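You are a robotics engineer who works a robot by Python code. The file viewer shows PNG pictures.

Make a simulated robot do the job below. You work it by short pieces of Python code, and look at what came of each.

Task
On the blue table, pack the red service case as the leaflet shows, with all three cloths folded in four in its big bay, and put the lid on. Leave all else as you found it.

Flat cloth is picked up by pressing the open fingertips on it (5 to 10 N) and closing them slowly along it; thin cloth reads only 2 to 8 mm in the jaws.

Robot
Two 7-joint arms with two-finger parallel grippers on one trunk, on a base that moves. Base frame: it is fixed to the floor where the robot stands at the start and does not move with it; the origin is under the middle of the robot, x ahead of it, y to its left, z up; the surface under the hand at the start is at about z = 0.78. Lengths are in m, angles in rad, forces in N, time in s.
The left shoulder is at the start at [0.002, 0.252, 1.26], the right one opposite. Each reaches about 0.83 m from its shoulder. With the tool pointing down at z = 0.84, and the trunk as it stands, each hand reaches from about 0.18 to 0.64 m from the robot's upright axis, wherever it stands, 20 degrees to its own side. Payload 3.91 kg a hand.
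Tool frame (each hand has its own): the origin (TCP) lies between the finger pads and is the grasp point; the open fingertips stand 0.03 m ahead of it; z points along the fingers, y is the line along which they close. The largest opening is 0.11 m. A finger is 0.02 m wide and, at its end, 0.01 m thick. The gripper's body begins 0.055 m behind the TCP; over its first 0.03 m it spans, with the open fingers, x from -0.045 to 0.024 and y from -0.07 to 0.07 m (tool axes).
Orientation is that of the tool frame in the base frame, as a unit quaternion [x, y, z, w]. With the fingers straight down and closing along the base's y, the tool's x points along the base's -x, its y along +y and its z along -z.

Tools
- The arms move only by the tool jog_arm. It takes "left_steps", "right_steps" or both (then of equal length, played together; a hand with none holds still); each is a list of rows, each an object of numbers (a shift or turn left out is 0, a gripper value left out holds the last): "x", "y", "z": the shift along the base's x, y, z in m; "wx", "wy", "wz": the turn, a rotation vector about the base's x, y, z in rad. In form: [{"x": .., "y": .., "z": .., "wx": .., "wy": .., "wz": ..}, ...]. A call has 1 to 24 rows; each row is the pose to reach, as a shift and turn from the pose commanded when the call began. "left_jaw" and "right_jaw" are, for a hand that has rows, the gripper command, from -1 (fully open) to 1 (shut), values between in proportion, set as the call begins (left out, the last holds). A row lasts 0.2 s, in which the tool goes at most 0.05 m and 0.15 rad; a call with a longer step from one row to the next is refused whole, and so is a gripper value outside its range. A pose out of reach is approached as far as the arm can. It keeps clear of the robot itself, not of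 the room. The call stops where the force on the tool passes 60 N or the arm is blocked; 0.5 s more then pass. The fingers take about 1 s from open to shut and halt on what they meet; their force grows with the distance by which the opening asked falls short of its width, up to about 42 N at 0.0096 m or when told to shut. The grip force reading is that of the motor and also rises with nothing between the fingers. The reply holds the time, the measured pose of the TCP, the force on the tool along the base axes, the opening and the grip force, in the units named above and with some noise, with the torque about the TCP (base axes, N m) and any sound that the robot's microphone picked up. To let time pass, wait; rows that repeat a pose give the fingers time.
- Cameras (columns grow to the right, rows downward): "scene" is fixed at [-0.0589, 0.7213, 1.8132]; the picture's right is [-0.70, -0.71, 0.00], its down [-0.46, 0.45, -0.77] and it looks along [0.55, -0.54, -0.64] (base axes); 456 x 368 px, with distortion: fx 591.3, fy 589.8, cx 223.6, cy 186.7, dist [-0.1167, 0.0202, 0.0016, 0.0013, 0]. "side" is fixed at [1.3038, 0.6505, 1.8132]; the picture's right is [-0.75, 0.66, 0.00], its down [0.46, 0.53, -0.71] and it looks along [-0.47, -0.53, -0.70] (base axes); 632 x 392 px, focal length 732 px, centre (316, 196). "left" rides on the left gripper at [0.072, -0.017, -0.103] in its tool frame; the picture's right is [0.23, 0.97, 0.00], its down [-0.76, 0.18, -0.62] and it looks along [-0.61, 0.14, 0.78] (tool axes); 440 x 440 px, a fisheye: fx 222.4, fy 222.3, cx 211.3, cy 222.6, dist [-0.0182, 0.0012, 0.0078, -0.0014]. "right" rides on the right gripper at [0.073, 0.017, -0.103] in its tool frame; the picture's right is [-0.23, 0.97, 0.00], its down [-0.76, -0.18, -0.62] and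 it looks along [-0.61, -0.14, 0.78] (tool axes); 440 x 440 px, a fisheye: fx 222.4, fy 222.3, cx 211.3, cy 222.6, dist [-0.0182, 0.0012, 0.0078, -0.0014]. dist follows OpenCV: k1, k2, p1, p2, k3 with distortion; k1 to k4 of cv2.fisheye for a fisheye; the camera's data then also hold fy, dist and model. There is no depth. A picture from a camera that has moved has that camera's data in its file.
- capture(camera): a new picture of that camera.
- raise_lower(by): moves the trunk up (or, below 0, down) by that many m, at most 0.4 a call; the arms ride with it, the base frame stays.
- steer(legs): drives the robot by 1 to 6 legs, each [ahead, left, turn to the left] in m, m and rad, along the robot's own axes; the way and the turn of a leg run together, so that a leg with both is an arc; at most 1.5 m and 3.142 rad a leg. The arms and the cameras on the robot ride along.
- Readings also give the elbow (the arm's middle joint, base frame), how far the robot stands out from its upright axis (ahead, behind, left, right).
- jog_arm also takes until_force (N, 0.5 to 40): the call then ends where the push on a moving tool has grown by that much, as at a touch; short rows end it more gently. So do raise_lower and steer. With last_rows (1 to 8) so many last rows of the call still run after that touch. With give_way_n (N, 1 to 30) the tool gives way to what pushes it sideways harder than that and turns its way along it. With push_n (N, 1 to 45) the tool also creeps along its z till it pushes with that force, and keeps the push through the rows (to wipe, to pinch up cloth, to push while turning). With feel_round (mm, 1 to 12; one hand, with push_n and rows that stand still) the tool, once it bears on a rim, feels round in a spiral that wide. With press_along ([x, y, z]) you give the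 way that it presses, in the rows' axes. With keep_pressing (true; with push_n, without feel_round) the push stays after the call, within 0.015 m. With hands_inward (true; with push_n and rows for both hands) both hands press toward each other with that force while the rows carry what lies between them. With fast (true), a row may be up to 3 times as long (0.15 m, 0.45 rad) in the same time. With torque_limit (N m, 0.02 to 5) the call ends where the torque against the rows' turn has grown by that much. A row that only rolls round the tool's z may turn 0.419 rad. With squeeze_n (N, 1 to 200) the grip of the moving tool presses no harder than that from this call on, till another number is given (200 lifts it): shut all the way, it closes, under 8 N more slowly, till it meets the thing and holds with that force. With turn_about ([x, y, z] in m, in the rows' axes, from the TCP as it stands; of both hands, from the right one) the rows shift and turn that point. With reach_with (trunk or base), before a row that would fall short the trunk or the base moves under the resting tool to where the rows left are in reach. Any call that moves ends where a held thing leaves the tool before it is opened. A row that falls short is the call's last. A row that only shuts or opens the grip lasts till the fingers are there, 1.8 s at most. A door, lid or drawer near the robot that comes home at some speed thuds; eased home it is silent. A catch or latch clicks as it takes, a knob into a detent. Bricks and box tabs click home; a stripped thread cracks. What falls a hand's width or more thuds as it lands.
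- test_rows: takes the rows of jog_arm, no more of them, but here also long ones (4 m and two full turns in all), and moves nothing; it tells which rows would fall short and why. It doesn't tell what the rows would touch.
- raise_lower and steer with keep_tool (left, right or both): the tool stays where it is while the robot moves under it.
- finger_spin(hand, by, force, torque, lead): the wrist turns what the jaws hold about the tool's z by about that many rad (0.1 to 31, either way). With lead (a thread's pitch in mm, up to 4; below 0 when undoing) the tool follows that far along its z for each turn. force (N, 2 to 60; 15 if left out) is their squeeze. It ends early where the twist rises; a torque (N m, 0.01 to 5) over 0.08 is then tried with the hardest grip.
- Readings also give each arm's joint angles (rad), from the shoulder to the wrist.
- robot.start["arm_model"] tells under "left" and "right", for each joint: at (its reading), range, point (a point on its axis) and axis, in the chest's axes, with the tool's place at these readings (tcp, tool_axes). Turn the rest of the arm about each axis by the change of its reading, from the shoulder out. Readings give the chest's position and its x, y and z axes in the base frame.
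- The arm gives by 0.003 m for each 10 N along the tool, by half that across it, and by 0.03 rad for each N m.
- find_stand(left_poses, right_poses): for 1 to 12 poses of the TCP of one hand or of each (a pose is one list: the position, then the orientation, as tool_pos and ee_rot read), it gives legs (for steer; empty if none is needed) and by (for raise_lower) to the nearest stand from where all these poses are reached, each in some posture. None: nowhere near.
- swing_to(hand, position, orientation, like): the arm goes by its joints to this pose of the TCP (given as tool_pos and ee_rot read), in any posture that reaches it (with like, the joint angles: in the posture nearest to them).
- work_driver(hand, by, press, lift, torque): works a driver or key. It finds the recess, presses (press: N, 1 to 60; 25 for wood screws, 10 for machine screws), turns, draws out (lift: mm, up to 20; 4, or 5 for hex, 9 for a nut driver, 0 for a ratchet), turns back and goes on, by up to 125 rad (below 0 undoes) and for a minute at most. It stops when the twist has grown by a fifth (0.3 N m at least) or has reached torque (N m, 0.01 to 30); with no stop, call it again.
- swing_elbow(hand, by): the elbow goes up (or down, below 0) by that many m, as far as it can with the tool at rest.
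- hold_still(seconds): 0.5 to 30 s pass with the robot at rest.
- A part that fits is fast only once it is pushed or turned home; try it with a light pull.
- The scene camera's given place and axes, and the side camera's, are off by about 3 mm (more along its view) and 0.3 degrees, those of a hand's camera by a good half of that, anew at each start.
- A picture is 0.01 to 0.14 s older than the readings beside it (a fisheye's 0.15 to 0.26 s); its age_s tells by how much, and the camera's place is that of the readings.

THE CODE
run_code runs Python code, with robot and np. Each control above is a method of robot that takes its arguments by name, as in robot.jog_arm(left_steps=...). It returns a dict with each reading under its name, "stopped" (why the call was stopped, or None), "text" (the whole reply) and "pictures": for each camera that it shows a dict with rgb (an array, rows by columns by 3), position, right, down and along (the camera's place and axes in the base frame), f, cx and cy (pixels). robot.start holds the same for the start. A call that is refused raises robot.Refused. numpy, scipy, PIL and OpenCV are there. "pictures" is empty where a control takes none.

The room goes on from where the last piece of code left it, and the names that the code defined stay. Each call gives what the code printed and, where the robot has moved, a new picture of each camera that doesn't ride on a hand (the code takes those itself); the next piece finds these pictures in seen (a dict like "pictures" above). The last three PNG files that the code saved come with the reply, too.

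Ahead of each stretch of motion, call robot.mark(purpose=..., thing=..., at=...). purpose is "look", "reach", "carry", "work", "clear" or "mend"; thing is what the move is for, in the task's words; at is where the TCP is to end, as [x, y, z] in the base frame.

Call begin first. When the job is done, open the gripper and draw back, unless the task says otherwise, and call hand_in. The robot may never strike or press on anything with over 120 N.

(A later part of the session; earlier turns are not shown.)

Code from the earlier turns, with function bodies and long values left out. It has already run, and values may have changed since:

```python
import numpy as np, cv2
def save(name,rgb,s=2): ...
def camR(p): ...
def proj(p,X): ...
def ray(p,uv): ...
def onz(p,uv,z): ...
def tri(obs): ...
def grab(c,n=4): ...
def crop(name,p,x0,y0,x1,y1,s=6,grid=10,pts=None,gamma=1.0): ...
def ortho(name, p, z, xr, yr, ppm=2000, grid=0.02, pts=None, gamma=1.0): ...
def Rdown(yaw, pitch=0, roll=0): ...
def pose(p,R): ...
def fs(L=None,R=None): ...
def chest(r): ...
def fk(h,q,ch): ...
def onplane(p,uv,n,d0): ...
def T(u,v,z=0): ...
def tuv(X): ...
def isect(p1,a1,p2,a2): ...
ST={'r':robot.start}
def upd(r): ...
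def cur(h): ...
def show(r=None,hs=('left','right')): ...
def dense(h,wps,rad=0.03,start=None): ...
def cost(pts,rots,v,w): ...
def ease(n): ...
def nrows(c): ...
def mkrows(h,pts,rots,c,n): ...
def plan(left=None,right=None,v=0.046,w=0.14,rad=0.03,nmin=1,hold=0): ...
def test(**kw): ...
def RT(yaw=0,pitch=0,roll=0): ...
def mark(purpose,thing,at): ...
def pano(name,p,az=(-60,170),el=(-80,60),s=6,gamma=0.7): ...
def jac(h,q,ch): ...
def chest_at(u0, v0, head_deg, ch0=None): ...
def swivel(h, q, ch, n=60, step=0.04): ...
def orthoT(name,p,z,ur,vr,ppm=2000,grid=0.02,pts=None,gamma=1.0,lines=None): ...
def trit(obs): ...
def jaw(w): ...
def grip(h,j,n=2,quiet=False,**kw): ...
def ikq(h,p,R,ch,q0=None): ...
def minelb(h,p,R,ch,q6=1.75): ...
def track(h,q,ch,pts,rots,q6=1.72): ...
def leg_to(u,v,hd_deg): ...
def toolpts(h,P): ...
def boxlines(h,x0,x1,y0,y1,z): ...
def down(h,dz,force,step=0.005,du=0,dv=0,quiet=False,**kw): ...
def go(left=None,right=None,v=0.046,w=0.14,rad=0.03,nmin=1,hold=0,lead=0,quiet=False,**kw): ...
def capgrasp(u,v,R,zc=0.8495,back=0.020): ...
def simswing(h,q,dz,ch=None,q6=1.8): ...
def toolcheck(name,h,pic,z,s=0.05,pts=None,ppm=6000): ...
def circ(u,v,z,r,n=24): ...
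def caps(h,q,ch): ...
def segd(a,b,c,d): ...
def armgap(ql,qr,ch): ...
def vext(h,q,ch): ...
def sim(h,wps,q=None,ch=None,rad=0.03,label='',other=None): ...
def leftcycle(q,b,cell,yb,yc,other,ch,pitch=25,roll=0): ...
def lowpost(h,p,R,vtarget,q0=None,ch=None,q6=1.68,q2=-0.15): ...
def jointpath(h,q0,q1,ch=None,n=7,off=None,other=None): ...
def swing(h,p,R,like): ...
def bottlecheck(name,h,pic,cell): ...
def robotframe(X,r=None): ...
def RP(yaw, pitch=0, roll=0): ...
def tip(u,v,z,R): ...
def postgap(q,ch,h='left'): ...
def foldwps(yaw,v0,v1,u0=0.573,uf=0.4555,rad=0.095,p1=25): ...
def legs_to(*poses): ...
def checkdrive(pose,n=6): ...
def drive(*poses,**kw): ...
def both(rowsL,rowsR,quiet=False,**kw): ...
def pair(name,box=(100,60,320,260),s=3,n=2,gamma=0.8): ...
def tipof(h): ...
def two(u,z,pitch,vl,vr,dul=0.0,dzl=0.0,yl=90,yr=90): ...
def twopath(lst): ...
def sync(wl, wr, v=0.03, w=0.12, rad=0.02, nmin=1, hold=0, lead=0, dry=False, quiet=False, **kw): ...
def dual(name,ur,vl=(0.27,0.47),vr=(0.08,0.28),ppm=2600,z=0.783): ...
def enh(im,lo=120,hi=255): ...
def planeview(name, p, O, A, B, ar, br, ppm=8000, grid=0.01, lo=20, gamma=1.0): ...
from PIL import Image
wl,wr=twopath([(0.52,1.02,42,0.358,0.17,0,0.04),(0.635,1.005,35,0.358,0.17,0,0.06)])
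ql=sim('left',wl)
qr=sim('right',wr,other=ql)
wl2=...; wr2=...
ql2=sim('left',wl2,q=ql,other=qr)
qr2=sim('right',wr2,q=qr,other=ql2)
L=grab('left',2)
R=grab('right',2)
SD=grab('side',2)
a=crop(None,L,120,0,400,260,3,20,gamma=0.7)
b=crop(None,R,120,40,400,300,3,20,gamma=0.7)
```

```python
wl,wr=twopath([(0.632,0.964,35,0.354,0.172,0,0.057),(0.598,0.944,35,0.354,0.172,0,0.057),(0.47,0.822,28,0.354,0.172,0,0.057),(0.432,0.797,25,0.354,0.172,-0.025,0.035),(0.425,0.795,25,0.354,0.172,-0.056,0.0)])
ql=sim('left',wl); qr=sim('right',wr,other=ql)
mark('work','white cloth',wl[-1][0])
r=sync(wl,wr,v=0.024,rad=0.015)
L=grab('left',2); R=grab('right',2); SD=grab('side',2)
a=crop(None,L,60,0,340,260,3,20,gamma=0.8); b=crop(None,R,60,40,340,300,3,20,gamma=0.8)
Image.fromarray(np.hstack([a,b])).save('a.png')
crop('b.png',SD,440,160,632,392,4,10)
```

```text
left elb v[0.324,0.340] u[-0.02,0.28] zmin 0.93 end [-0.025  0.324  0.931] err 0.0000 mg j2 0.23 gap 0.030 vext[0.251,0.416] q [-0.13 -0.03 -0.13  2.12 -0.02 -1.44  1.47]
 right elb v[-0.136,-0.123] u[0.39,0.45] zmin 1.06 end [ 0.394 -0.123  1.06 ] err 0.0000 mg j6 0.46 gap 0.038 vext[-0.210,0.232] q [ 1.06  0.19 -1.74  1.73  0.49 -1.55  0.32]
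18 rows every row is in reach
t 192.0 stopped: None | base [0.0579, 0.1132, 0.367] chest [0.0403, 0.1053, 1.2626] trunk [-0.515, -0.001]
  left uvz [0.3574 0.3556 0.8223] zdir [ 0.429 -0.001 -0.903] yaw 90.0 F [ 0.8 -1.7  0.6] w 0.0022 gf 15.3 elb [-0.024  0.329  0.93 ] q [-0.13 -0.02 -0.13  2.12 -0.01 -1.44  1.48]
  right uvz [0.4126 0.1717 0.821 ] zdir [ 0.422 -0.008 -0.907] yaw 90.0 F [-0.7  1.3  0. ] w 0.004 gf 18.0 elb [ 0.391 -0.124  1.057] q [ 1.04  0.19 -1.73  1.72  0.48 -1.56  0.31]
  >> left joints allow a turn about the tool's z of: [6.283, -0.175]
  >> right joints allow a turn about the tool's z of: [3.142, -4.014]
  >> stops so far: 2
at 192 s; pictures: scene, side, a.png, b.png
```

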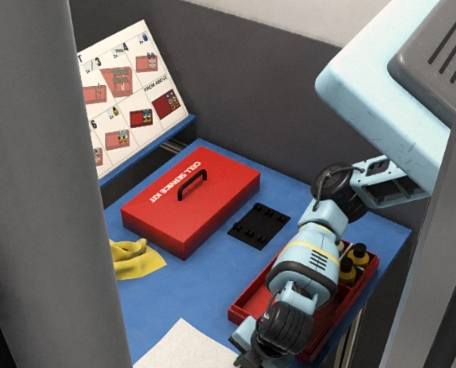

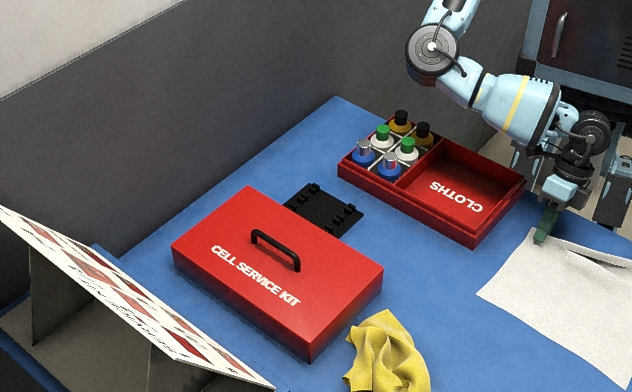

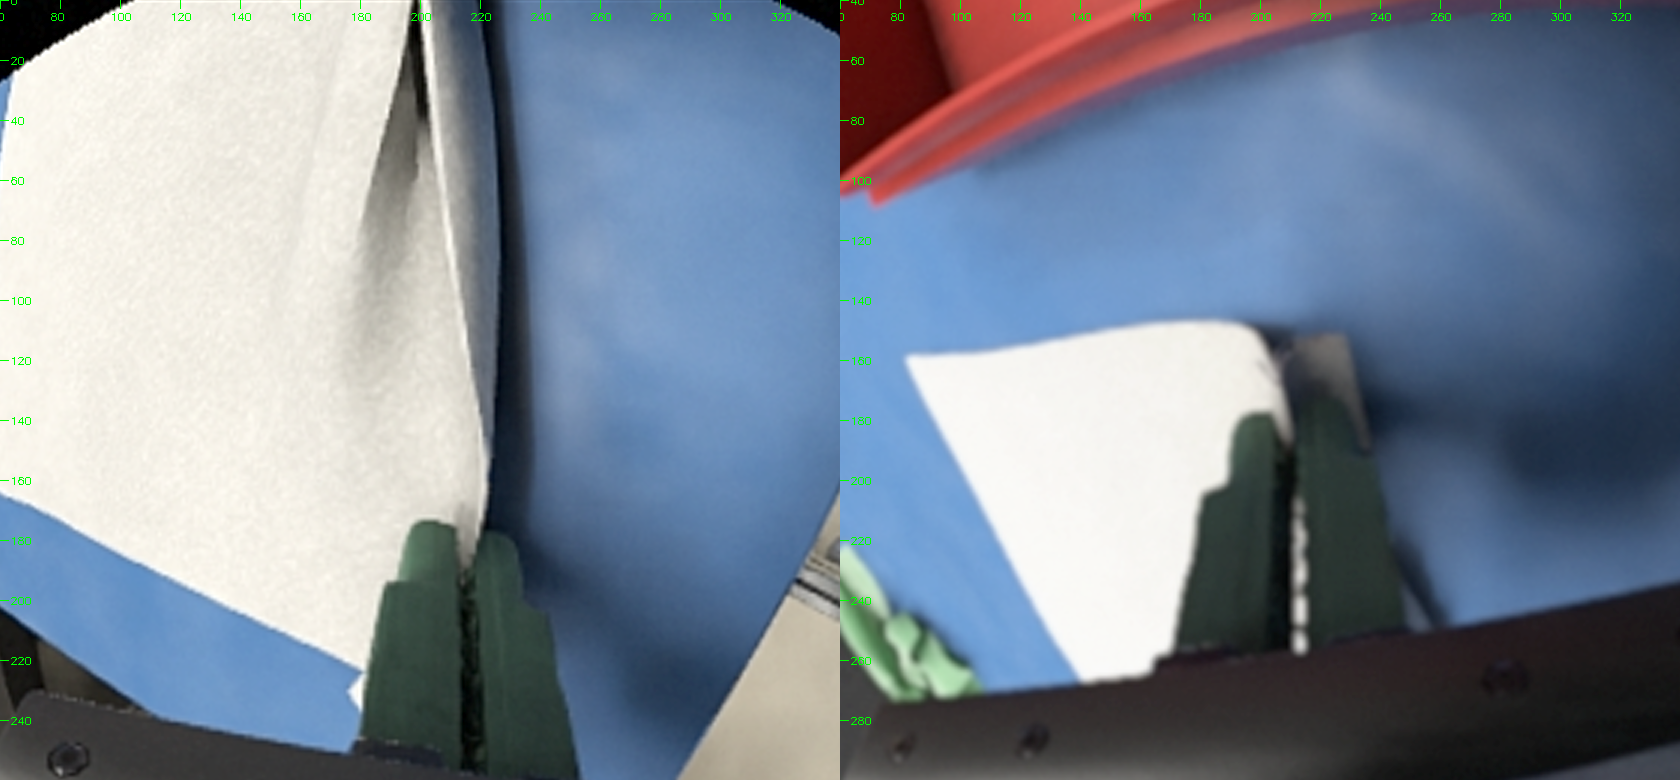

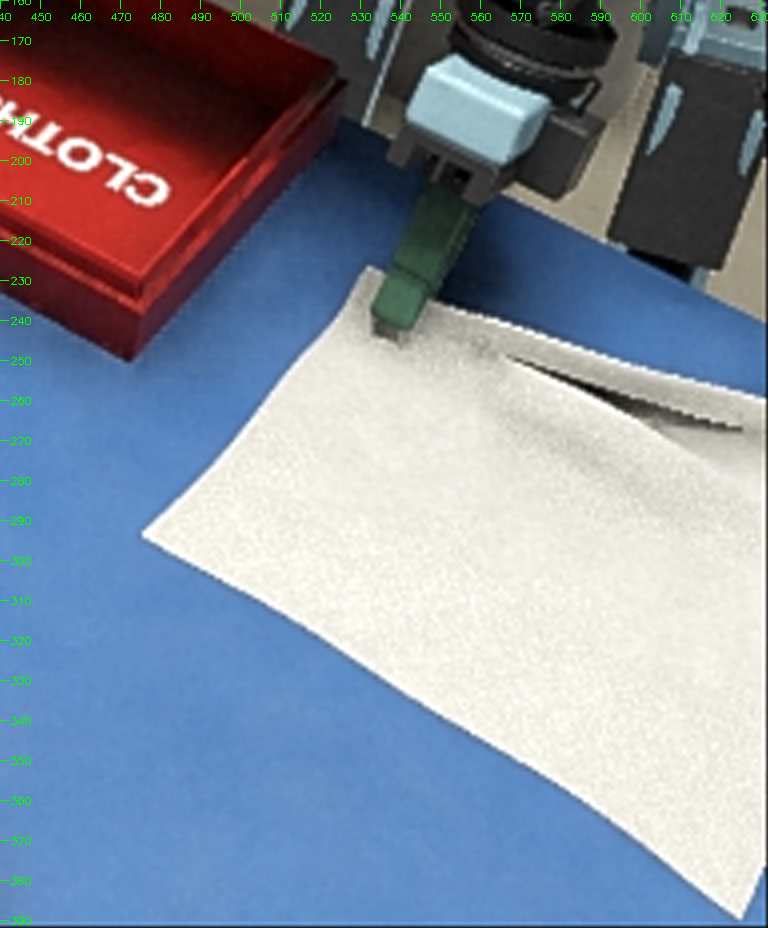

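```python
print(tuv(onz(SD,[(475,293.5),(625.5,389.5)],0.782)), tuv(onz(R,[(82,158),(229,151)],0.783)))
RV=RP(90)
wr=[(tip(0.424,0.172,0.787,RV),RV)]; wl=[(tip(0.369,0.354,0.793,RP(90,10)),RP(90,10))]
qr=sim('right',wr); ql=sim('left',wl,other=qr)
mark('work','white cloth',tip(0.424,0.172,0.78,RV))
r=sync(wl,wr,v=0.02,w=0.12)
r=down('right',0.012,4,step=0.004)
print(tipof('right'))
R=grab('right',2); crop('a.png',R,120,100,320,260,5,20,gamma=0.8)
```

```text
[[0.5965 0.1439 0.782 ]
 [0.6101 0.426  0.782 ]] [[0.5885 0.1388 0.783 ]
 [0.4121 0.1507 0.783 ]]
 right elb v[-0.131,-0.123] u[0.39,0.40] zmin 1.06 end [ 0.397 -0.13   1.063] err 0.0000 mg j6 0.45 gap 0.039 vext[-0.210,0.233] q [ 1.05  0.21 -1.55  1.54  0.95 -1.44 -0.01]
 left elb v[0.328,0.330] u[-0.02,0.03] zmin 0.93 end [0.034 0.33  0.927] err 0.0000 mg j6 0.24 gap 0.042 vext[0.251,0.416] q [ 0.05 -0.05 -0.15  2.   -0.05 -1.77  1.49]
5 rows every row is in reach
t 193.5 stopped: None | base [0.0579, 0.1132, 0.367] chest [0.0404, 0.1053, 1.2626] trunk [-0.515, -0.001]
  left uvz [0.3635 0.3541 0.8227] zdir [ 0.174  0.002 -0.985] yaw 90.2 F [ 0.8 -1.3  1. ] w 0.0022 gf 15.3 elb [0.034 0.328 0.927] q [ 0.05 -0.05 -0.14  2.   -0.05 -1.77  1.48]
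  right uvz [0.4239 0.1713 0.8171] zdir [-0.002 -0.004 -1.   ] yaw 90.1 F [-0.5  1.   0.2] w 0.004 gf 17.0 elb [ 0.396 -0.13   1.062] q [ 1.04  0.21 -1.54  1.54  0.95 -1.45 -0.02]
  >> left joints allow a turn about the tool's z of: [6.283, 0.0]
  >> right joints allow a turn about the tool's z of: [3.665, -3.142]
  >> stops so far: 2
t 194.7 stopped: stopped in row 3 (right hand): the force on the tool changed by as much as was asked; the commanded pose now lies on the row's line, as far along as the tool got | base [0.0579, 0.1132, 0.367] chest [0.0404, 0.1053, 1.2626] trunk [-0.515, 0.0]
  right uvz [0.424  0.1722 0.8119] zdir [-0.002 -0.004 -1.   ] yaw 90.1 F [-0.5  1.1  0.6] w 0.004 gf 17.0 elb [ 0.394 -0.129  1.06 ] q [ 1.04  0.21 -1.54  1.52  0.94 -1.44 -0.02]
  >> right joints allow a turn about the tool's z of: [3.665, -3.142]
  >> stops so far: 2
  >> stopped in row 3 (right hand): the force on the tool changed by as much as was asked; the commanded pose now lies on the row's line, as far along as the tool got
  torque [ 0.0332 -0.0458 -0.01  ]
[0.4239 0.1721 0.7819]
at 195 s; pictures: scene, side, a.png
```

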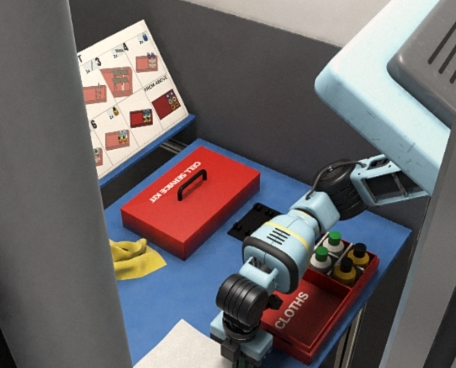

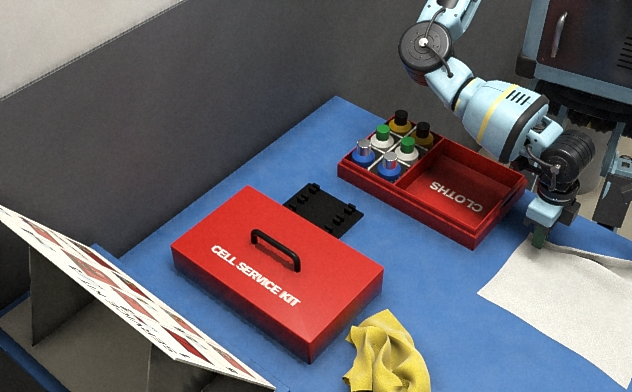

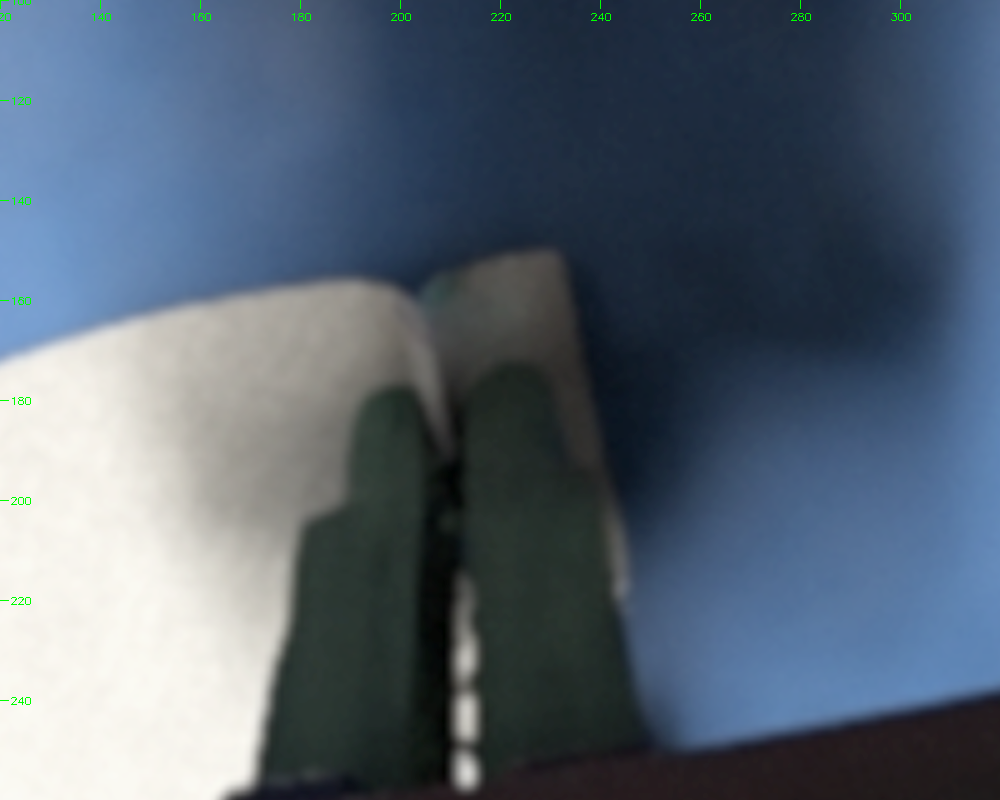

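```python
r=both(None,[dict(z=-0.0016)])
d=T(-0.02,0,0)
r=both(None,[dict(x=float(d[0]*s),y=float(d[1]*s)) for s in (0.5,1,1)],right_jaw=jaw(0.06))
print(tipof('right'))
L,R=pair('a.png',(100,40,340,260),4)
SD=grab('side',2); crop('b.png',SD,440,160,632,392,4,10)
```

```text
t 195.3 stopped: None | base [0.0579, 0.1132, 0.367] chest [0.0402, 0.1053, 1.2626] trunk [-0.515, 0.0]
  right uvz [0.4238 0.1718 0.8114] zdir [-0.002 -0.004 -1.   ] yaw 90.2 F [-0.7  1.4  2.5] w 0.004 gf 16.8 elb [ 0.394 -0.129  1.06 ] q [ 1.04  0.21 -1.54  1.52  0.94 -1.44 -0.02]
  >> right joints allow a turn about the tool's z of: [3.665, -3.142]
  >> stops so far: 2
t 196.8 stopped: None | base [0.0579, 0.1132, 0.367] chest [0.0404, 0.1053, 1.2626] trunk [-0.515, 0.0]
  right uvz [0.4035 0.1714 0.8119] zdir [-0.002 -0.004 -1.   ] yaw 90.1 F [-0.1 -0.2 -0.1] w 0.0595 gf 0.0 elb [ 0.391 -0.132  1.055] q [ 1.02  0.21 -1.55  1.58  0.91 -1.46  0.03]
  >> right joints allow a turn about the tool's z of: [3.491, -3.316]
  >> stops so far: 2
[0.4034 0.1713 0.7819]
at 197 s; pictures: scene, side, a.png, b.png
```

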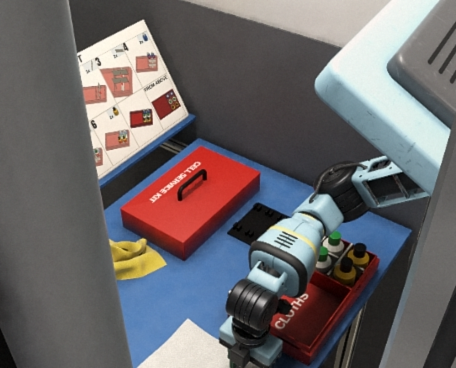

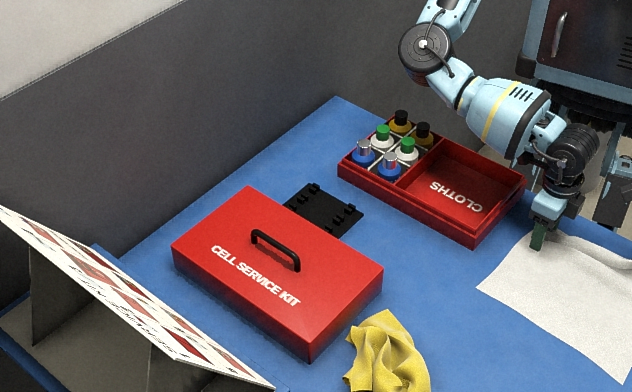

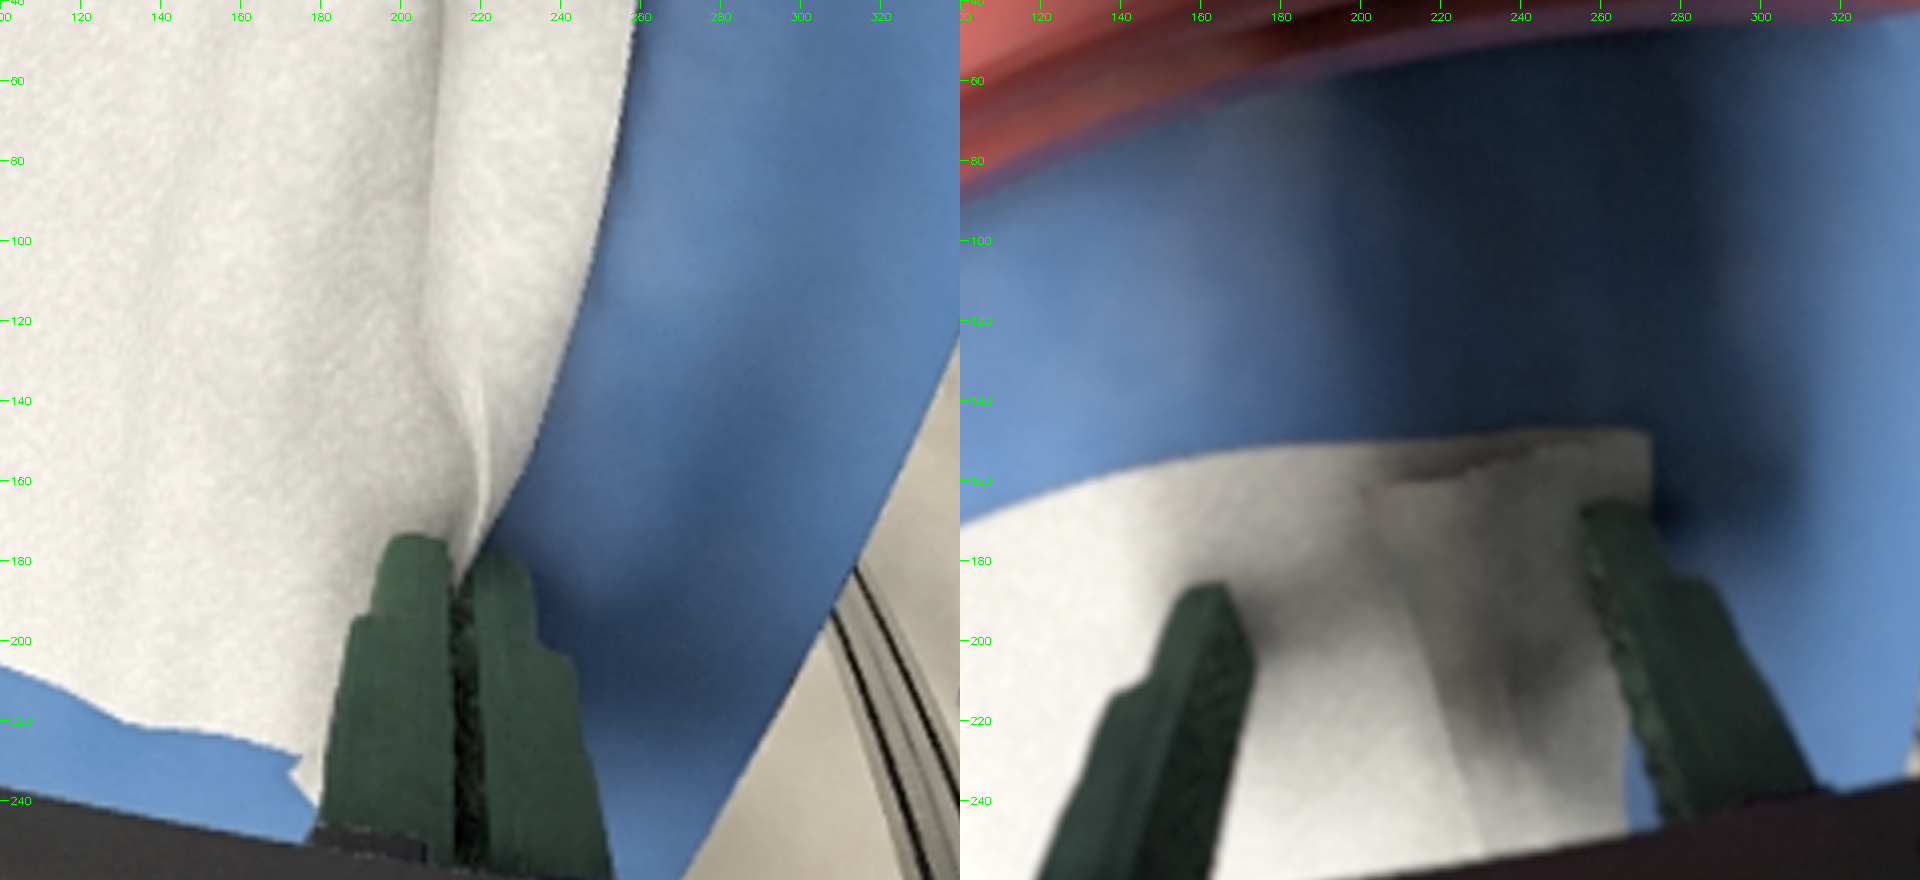

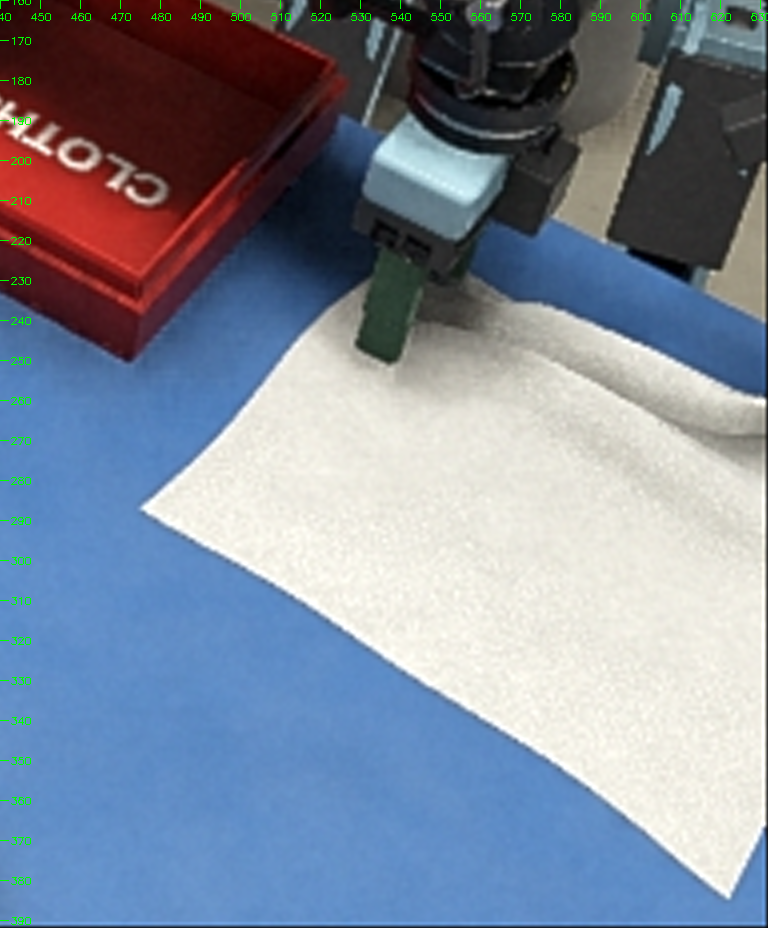

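```python
c=tuv(onz(SD,[(475,287),(622,384.5)],0.782)); print(c, tuv(onz(R,[(272,147)],0.783)))
cs=tuv(onz(seen['scene'],[(189,319.5)],0.782)); print(cs)
wl=[(tip(0.368,0.356,0.83,RP(90,5)),RP(90,5)),(tip(0.45,0.385,0.83,RV),RV),(tip(0.458,0.385,0.805,RV),RV)]
wr=[(tip(0.404,0.172,0.822,RV),RV),(tip(0.44,0.175,0.822,RV),RV),(tip(0.446,0.175,0.805,RV),RV)]
ql=sim('left',wl); qr=sim('right',wr,other=ql)
mark('reach','white cloth',tip(0.458,0.385,0.78,RV))
r=sync(wl,wr,v=0.028,rad=0.02,lead=1,left_jaw=jaw(0.06))
L=grab('left',2); R=grab('right',2); SD=grab('side',2)
a=orthoT(None,L,0.781,(0.31,0.65),(0.2,0.46),2500,0.02); b=orthoT(None,R,0.781,(0.31,0.65),(0.08,0.34),2500,0.02)
Image.fromarray(np.hstack([a,b])).save('a.png')
crop('b.png',SD,440,160,632,392,4,10)
```

```text
[[0.5839 0.1364 0.782 ]
 [0.6051 0.4181 0.782 ]] [[0.359  0.1514 0.783 ]]
[[0.5877 0.1265 0.782 ]]
 left elb v[0.222,0.329] u[0.03,0.18] zmin 0.93 end [0.184 0.253 0.983] err 0.0093 mg j2 -0.02 gap 0.040 vext[0.157,0.451] q [ 0.49 -0.42  0.33  1.57 -0.52 -1.79  1.06]
 right elb v[-0.135,-0.127] u[0.39,0.41] zmin 1.05 end [ 0.403 -0.127  1.072] err 0.0000 mg j6 0.48 gap 0.051 vext[-0.210,0.235] q [ 1.08  0.21 -1.5   1.5   0.98 -1.47 -0.06]
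8 rows every row is in reach
t 200.0 stopped: None | base [0.0579, 0.1132, 0.367] chest [0.0404, 0.1053, 1.2626] trunk [-0.515, 0.0]
  left uvz [0.4578 0.3848 0.8371] zdir [ 0.006 -0.    -1.   ] yaw 90.1 F [ 0.2 -0.1  0.1] w 0.0595 gf 0.0 elb [0.159 0.349 0.955] q [ 0.44 -0.08 -0.08  1.58 -0.05 -1.9   1.45]
  right uvz [0.4466 0.1754 0.8349] zdir [-0.002 -0.004 -1.   ] yaw 90.1 F [0.  0.  0.2] w 0.0595 gf 0.0 elb [ 0.402 -0.126  1.071] q [ 1.08  0.2  -1.49  1.5   0.98 -1.48 -0.06]
  >> left joints allow a turn about the tool's z of: [5.236, -0.349]
  >> right joints allow a turn about the tool's z of: [3.665, -3.142]
  >> stops so far: 2
at 200 s; pictures: scene, side, a.png, b.png
```

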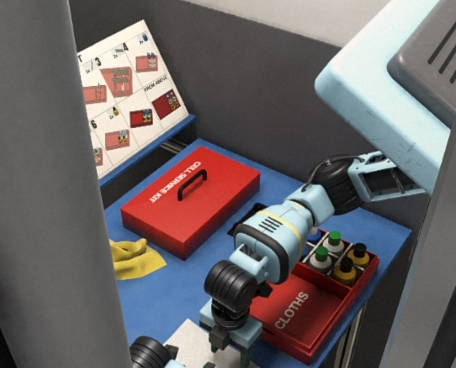

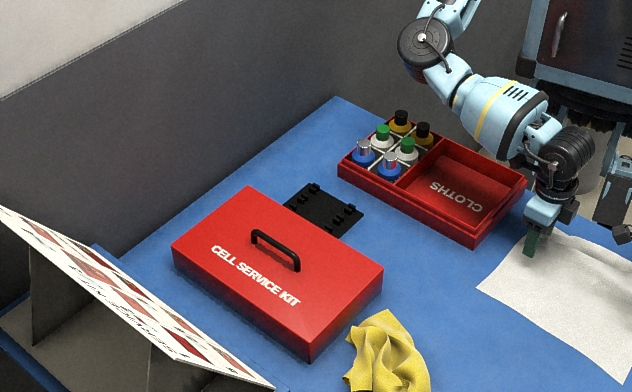

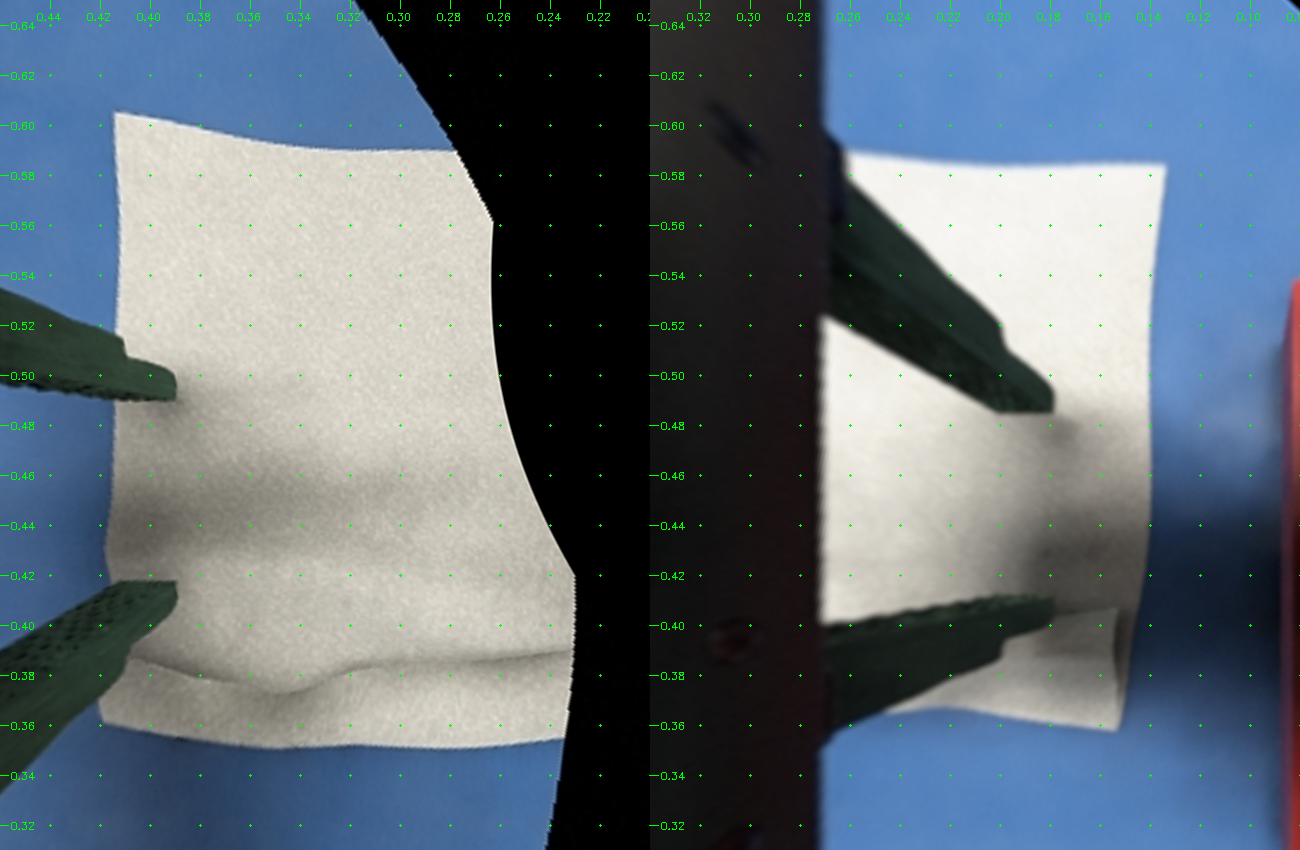

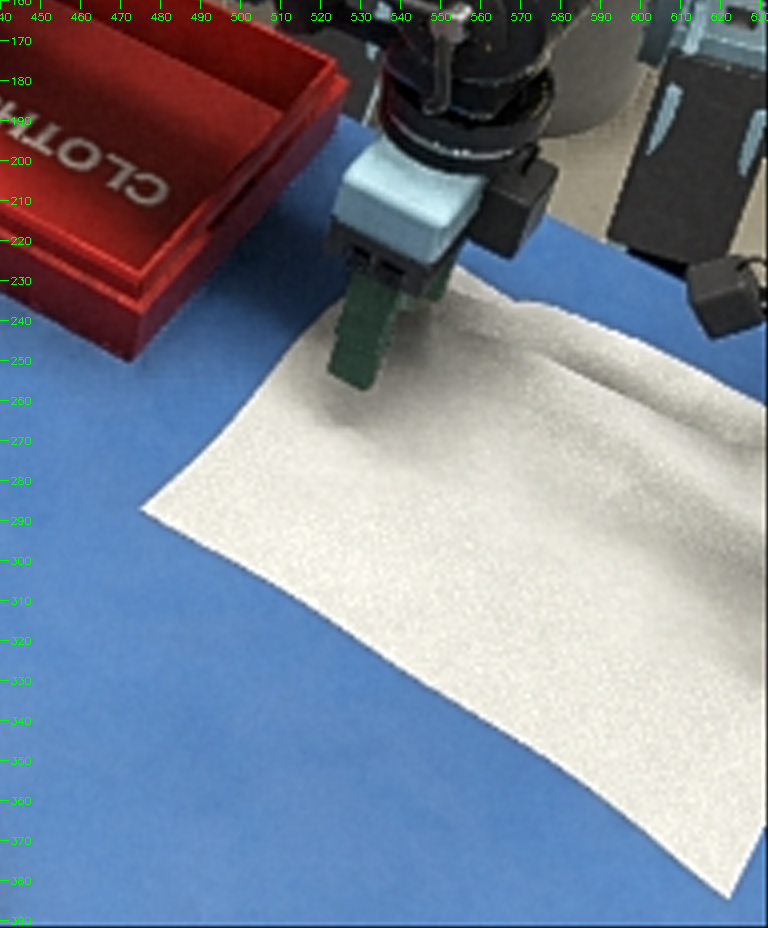

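```python
mark('reach','white cloth',tip(0.460,0.385,0.78,RV))
r=sync([(tip(0.460,0.385,0.785,RV),RV)],[(tip(0.447,0.173,0.784,RV),RV)],v=0.02,quiet=True)
rows=[dict(z=-0.001) for i in range(4)]
both(rows,rows,push_n=7)
print(tipof('left'),tipof('right'))
La,Ra=pair('a.png')
Fl=ST['r']['left_force'][2]; Fr=ST['r']['right_force'][2]
if Fl>4.5 and Fr>4.5:
    rows=[{} for i in range(2)]
    both(rows,rows,push_n=7,left_jaw=1.0,right_jaw=1.0,squeeze_n=7.5)
    L=grab('left',2); R=grab('right',2); SD=grab('side',2)
    a=orthoT(None,L,0.781,(0.31,0.65),(0.2,0.46),2500,0.02); b=orthoT(None,R,0.781,(0.31,0.65),(0.08,0.34),2500,0.02)
    Image.fromarray(np.hstack([a,b])).save('b.png')
```

```text
2 rows every row is in reach
t 201.9 stopped: None | base [0.0579, 0.1132, 0.367] chest [0.0395, 0.1047, 1.263] trunk [-0.515, 0.0]
  left uvz [0.4594 0.385  0.8115] zdir [ 0.     0.003 -1.   ] yaw 90.1 F [-0.6  0.5  8.7] w 0.0595 gf 0.1 elb [0.157 0.349 0.954] q [ 0.43 -0.08 -0.08  1.5  -0.05 -1.82  1.45]
  right uvz [0.4474 0.1729 0.81  ] zdir [-0.004  0.002 -1.   ] yaw 89.9 F [ 0.5 -0.3  8.1] w 0.0595 gf 0.1 elb [ 0.395 -0.125  1.062] q [ 1.04  0.2  -1.51  1.44  0.95 -1.42 -0.09]
  >> left joints allow a turn about the tool's z of: [5.236, -0.349]
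  >> right joints allow a turn about the tool's z of: [3.665, -2.967]
  >> stops so far: 2
[0.4594 0.3851 0.7815] [0.4473 0.173  0.78  ]
t 206.6 stopped: None | base [0.0579, 0.1132, 0.367] chest [0.0399, 0.105, 1.2629] trunk [-0.515, 0.0]
  left uvz [0.4605 0.3844 0.8113] zdir [-0.003  0.    -1.   ] yaw 89.7 F [-0.6 -0.2  6.5] w 0.0022 gf 18.9 elb [0.158 0.348 0.954] q [ 0.44 -0.08 -0.08  1.5  -0.05 -1.82  1.44]
  right uvz [0.4474 0.173  0.81  ] zdir [ 0.003  0.005 -1.   ] yaw 89.9 F [ 0.9 -0.1  6. ] w 0.0022 gf 9.2 elb [ 0.395 -0.126  1.061] q [ 1.04  0.2  -1.51  1.45  0.94 -1.42 -0.09]
  >> left joints allow a turn about the tool's z of: [5.236, -0.349]
  >> right joints allow a turn about the tool's z of: [3.665, -2.967]
  >> stops so far: 2
at 207 s; pictures: scene, side, a.png, b.png
```

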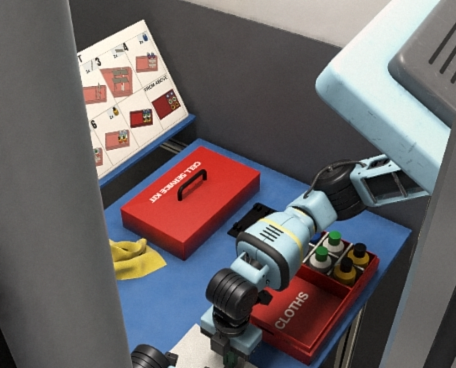

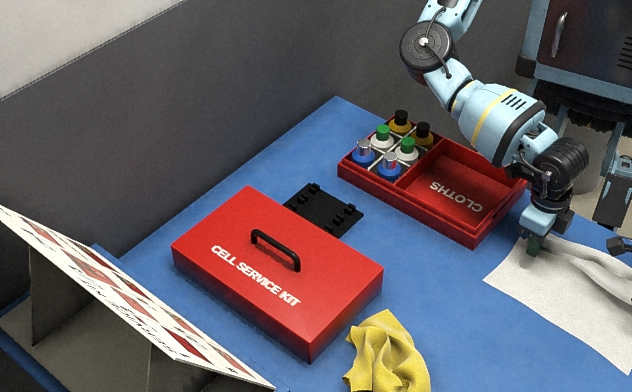

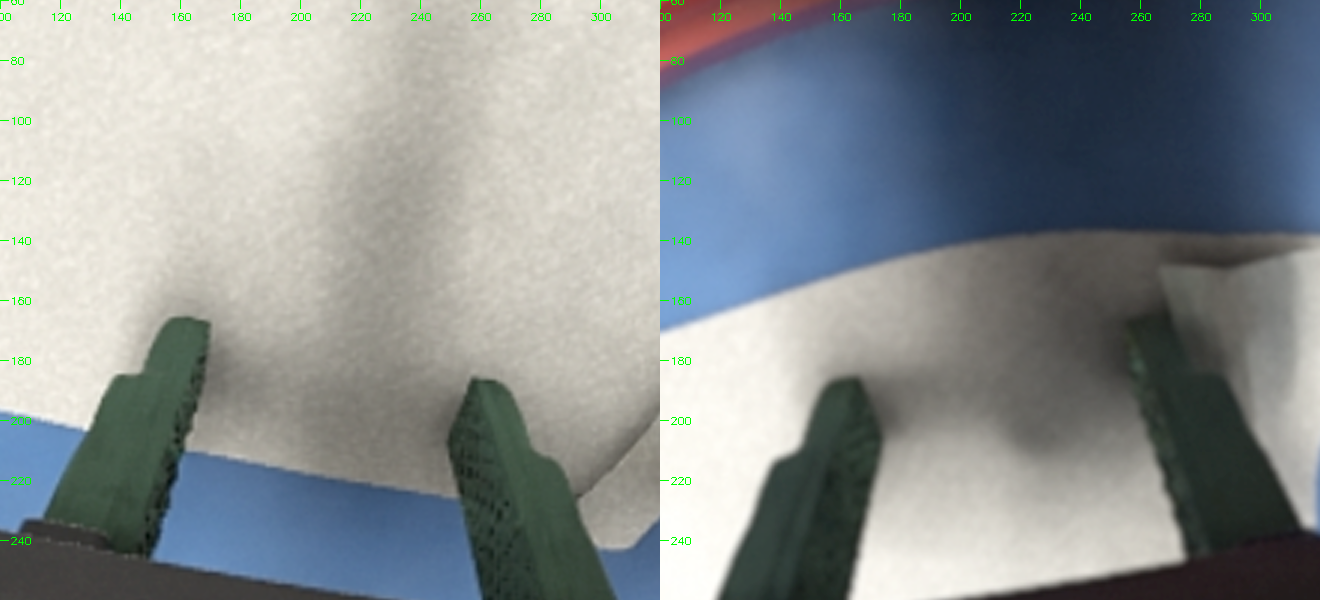

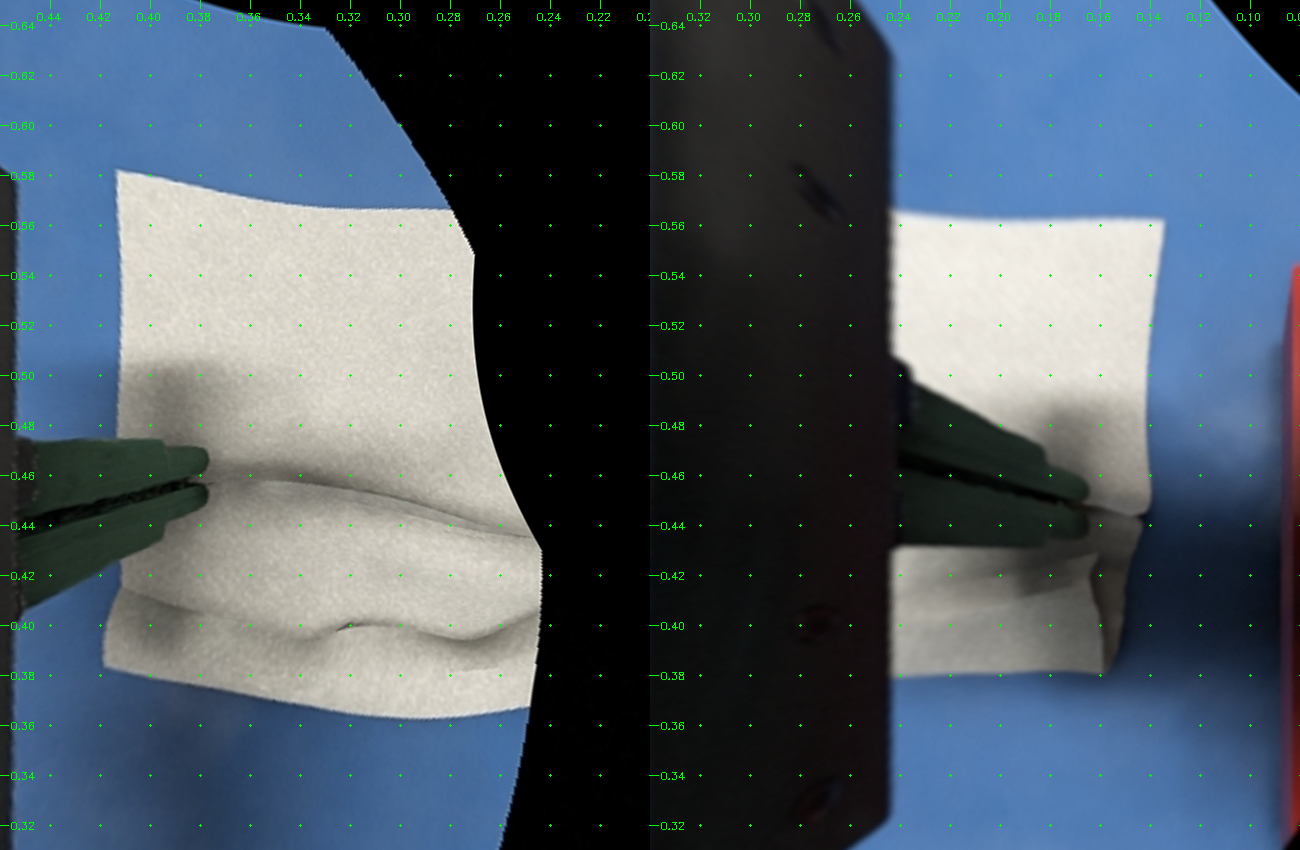

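```python
wl,wr=twopath([(0.452,0.81,3,0.384,0.174,0.011,0.0),(0.48,0.90,20,0.384,0.175,0.004,0),(0.55,0.945,22,0.384,0.175,0,0)])
ql=sim('left',wl); qr=sim('right',wr,other=ql)
mark('work','white cloth',wl[-1][0])
r=sync(wl,wr,v=0.026,rad=0.025,squeeze_n=15,left_jaw=1.0,right_jaw=1.0)
L=grab('left',2); R=grab('right',2); SD=grab('side',2)
a=crop(None,L,120,0,400,260,3,20,gamma=0.7); b=crop(None,R,120,40,400,300,3,20,gamma=0.7)
Image.fromarray(np.hstack([a,b])).save('a.png')
crop('b.png',SD,440,160,632,392,4,10)
```

```text
left elb v[0.247,0.333] u[0.16,0.22] zmin 0.96 end [0.225 0.259 1.009] err 0.0095 mg j2 -0.02 gap 0.056 vext[0.182,0.450] q [ 0.64 -0.42  0.25  1.74 -0.39 -1.78  1.09]
 right elb v[-0.134,-0.126] u[0.39,0.44] zmin 1.06 end [ 0.44  -0.132  1.144] err 0.0000 mg j6 0.36 gap 0.046 vext[-0.210,0.235] q [ 1.32  0.25 -1.45  1.64  0.83 -1.62 -0.02]
10 rows every row is in reach
t 209.1 stopped: None | base [0.0579, 0.1132, 0.367] chest [0.0401, 0.1052, 1.263] trunk [-0.515, 0.0]
  left uvz [0.5376 0.3845 0.9695] zdir [ 0.372 -0.003 -0.928] yaw 90.2 F [ 0.3 -0.2 -0.2] w 0.0022 gf 18.5 elb [0.209 0.347 0.982] q [ 0.6  -0.11 -0.06  1.74 -0.03 -1.85  1.45]
  right uvz [0.5386 0.1749 0.9701] zdir [ 0.368  0.001 -0.93 ] yaw 89.9 F [-0.2 -0.4  0. ] w 0.0019 gf 16.7 elb [ 0.44  -0.132  1.142] q [ 1.31  0.25 -1.45  1.64  0.83 -1.61 -0.02]
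  >> left joints allow a turn about the tool's z of: [5.411, -0.349]
  >> right joints allow a turn about the tool's z of: [3.84, -3.316]
  >> stops so far: 2
at 209 s; pictures: scene, side, a.png, b.png
```

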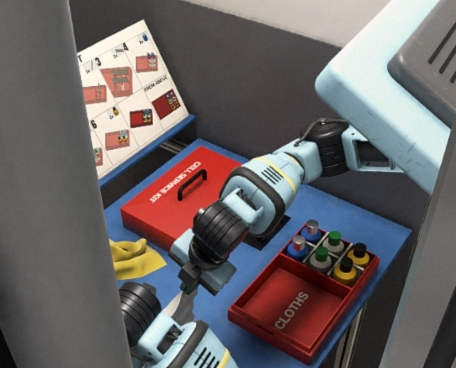

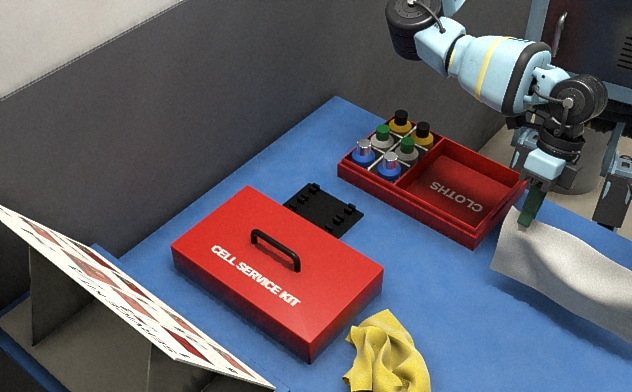

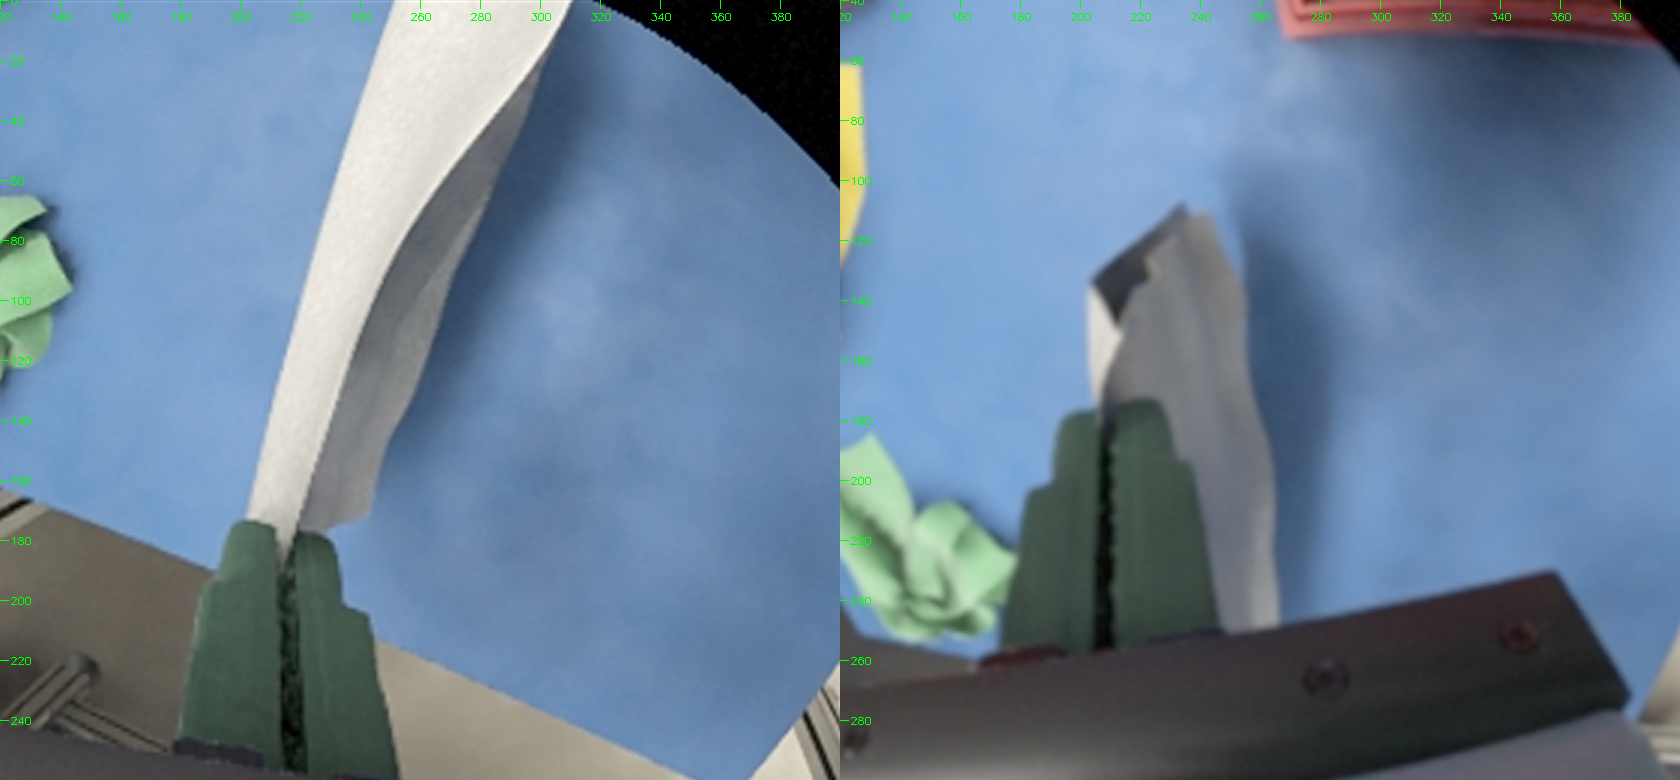

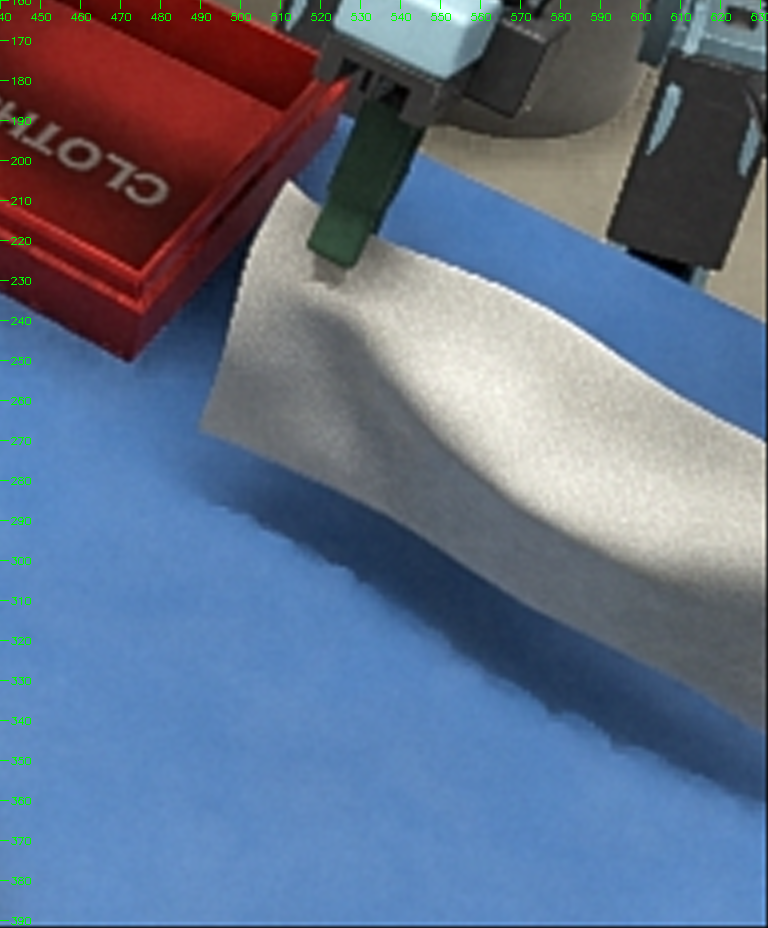

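```python
X,res=trit([(SD,(490,267.5)),(R,(235,107))]); print(X,res, tipof('left'),tipof('right'))
crop('a.png',R,180,90,280,200,9,10,gamma=0.7)
for z in (0.82,0.83,0.84): print(tuv(onz(R,[(235,107),(243.5,111)],z)),tuv(onz(L,[(243,172)],z)))
```

```text
[0.561  0.1453 0.8218] [array([-0.4, -0.1]), array([0.3, 0.5])] [0.5487 0.3844 0.9416] [0.5497 0.1749 0.9422]
[[0.5618 0.145  0.82  ]
 [0.553  0.1508 0.82  ]] [[0.5462 0.4172 0.82  ]]
[[0.5586 0.1432 0.83  ]
 [0.5502 0.1488 0.83  ]] [[0.5449 0.413  0.83  ]]
[[0.5554 0.1415 0.84  ]
 [0.5474 0.1468 0.84  ]] [[0.5437 0.4089 0.84  ]]
at 209 s; pictures: a.png
```

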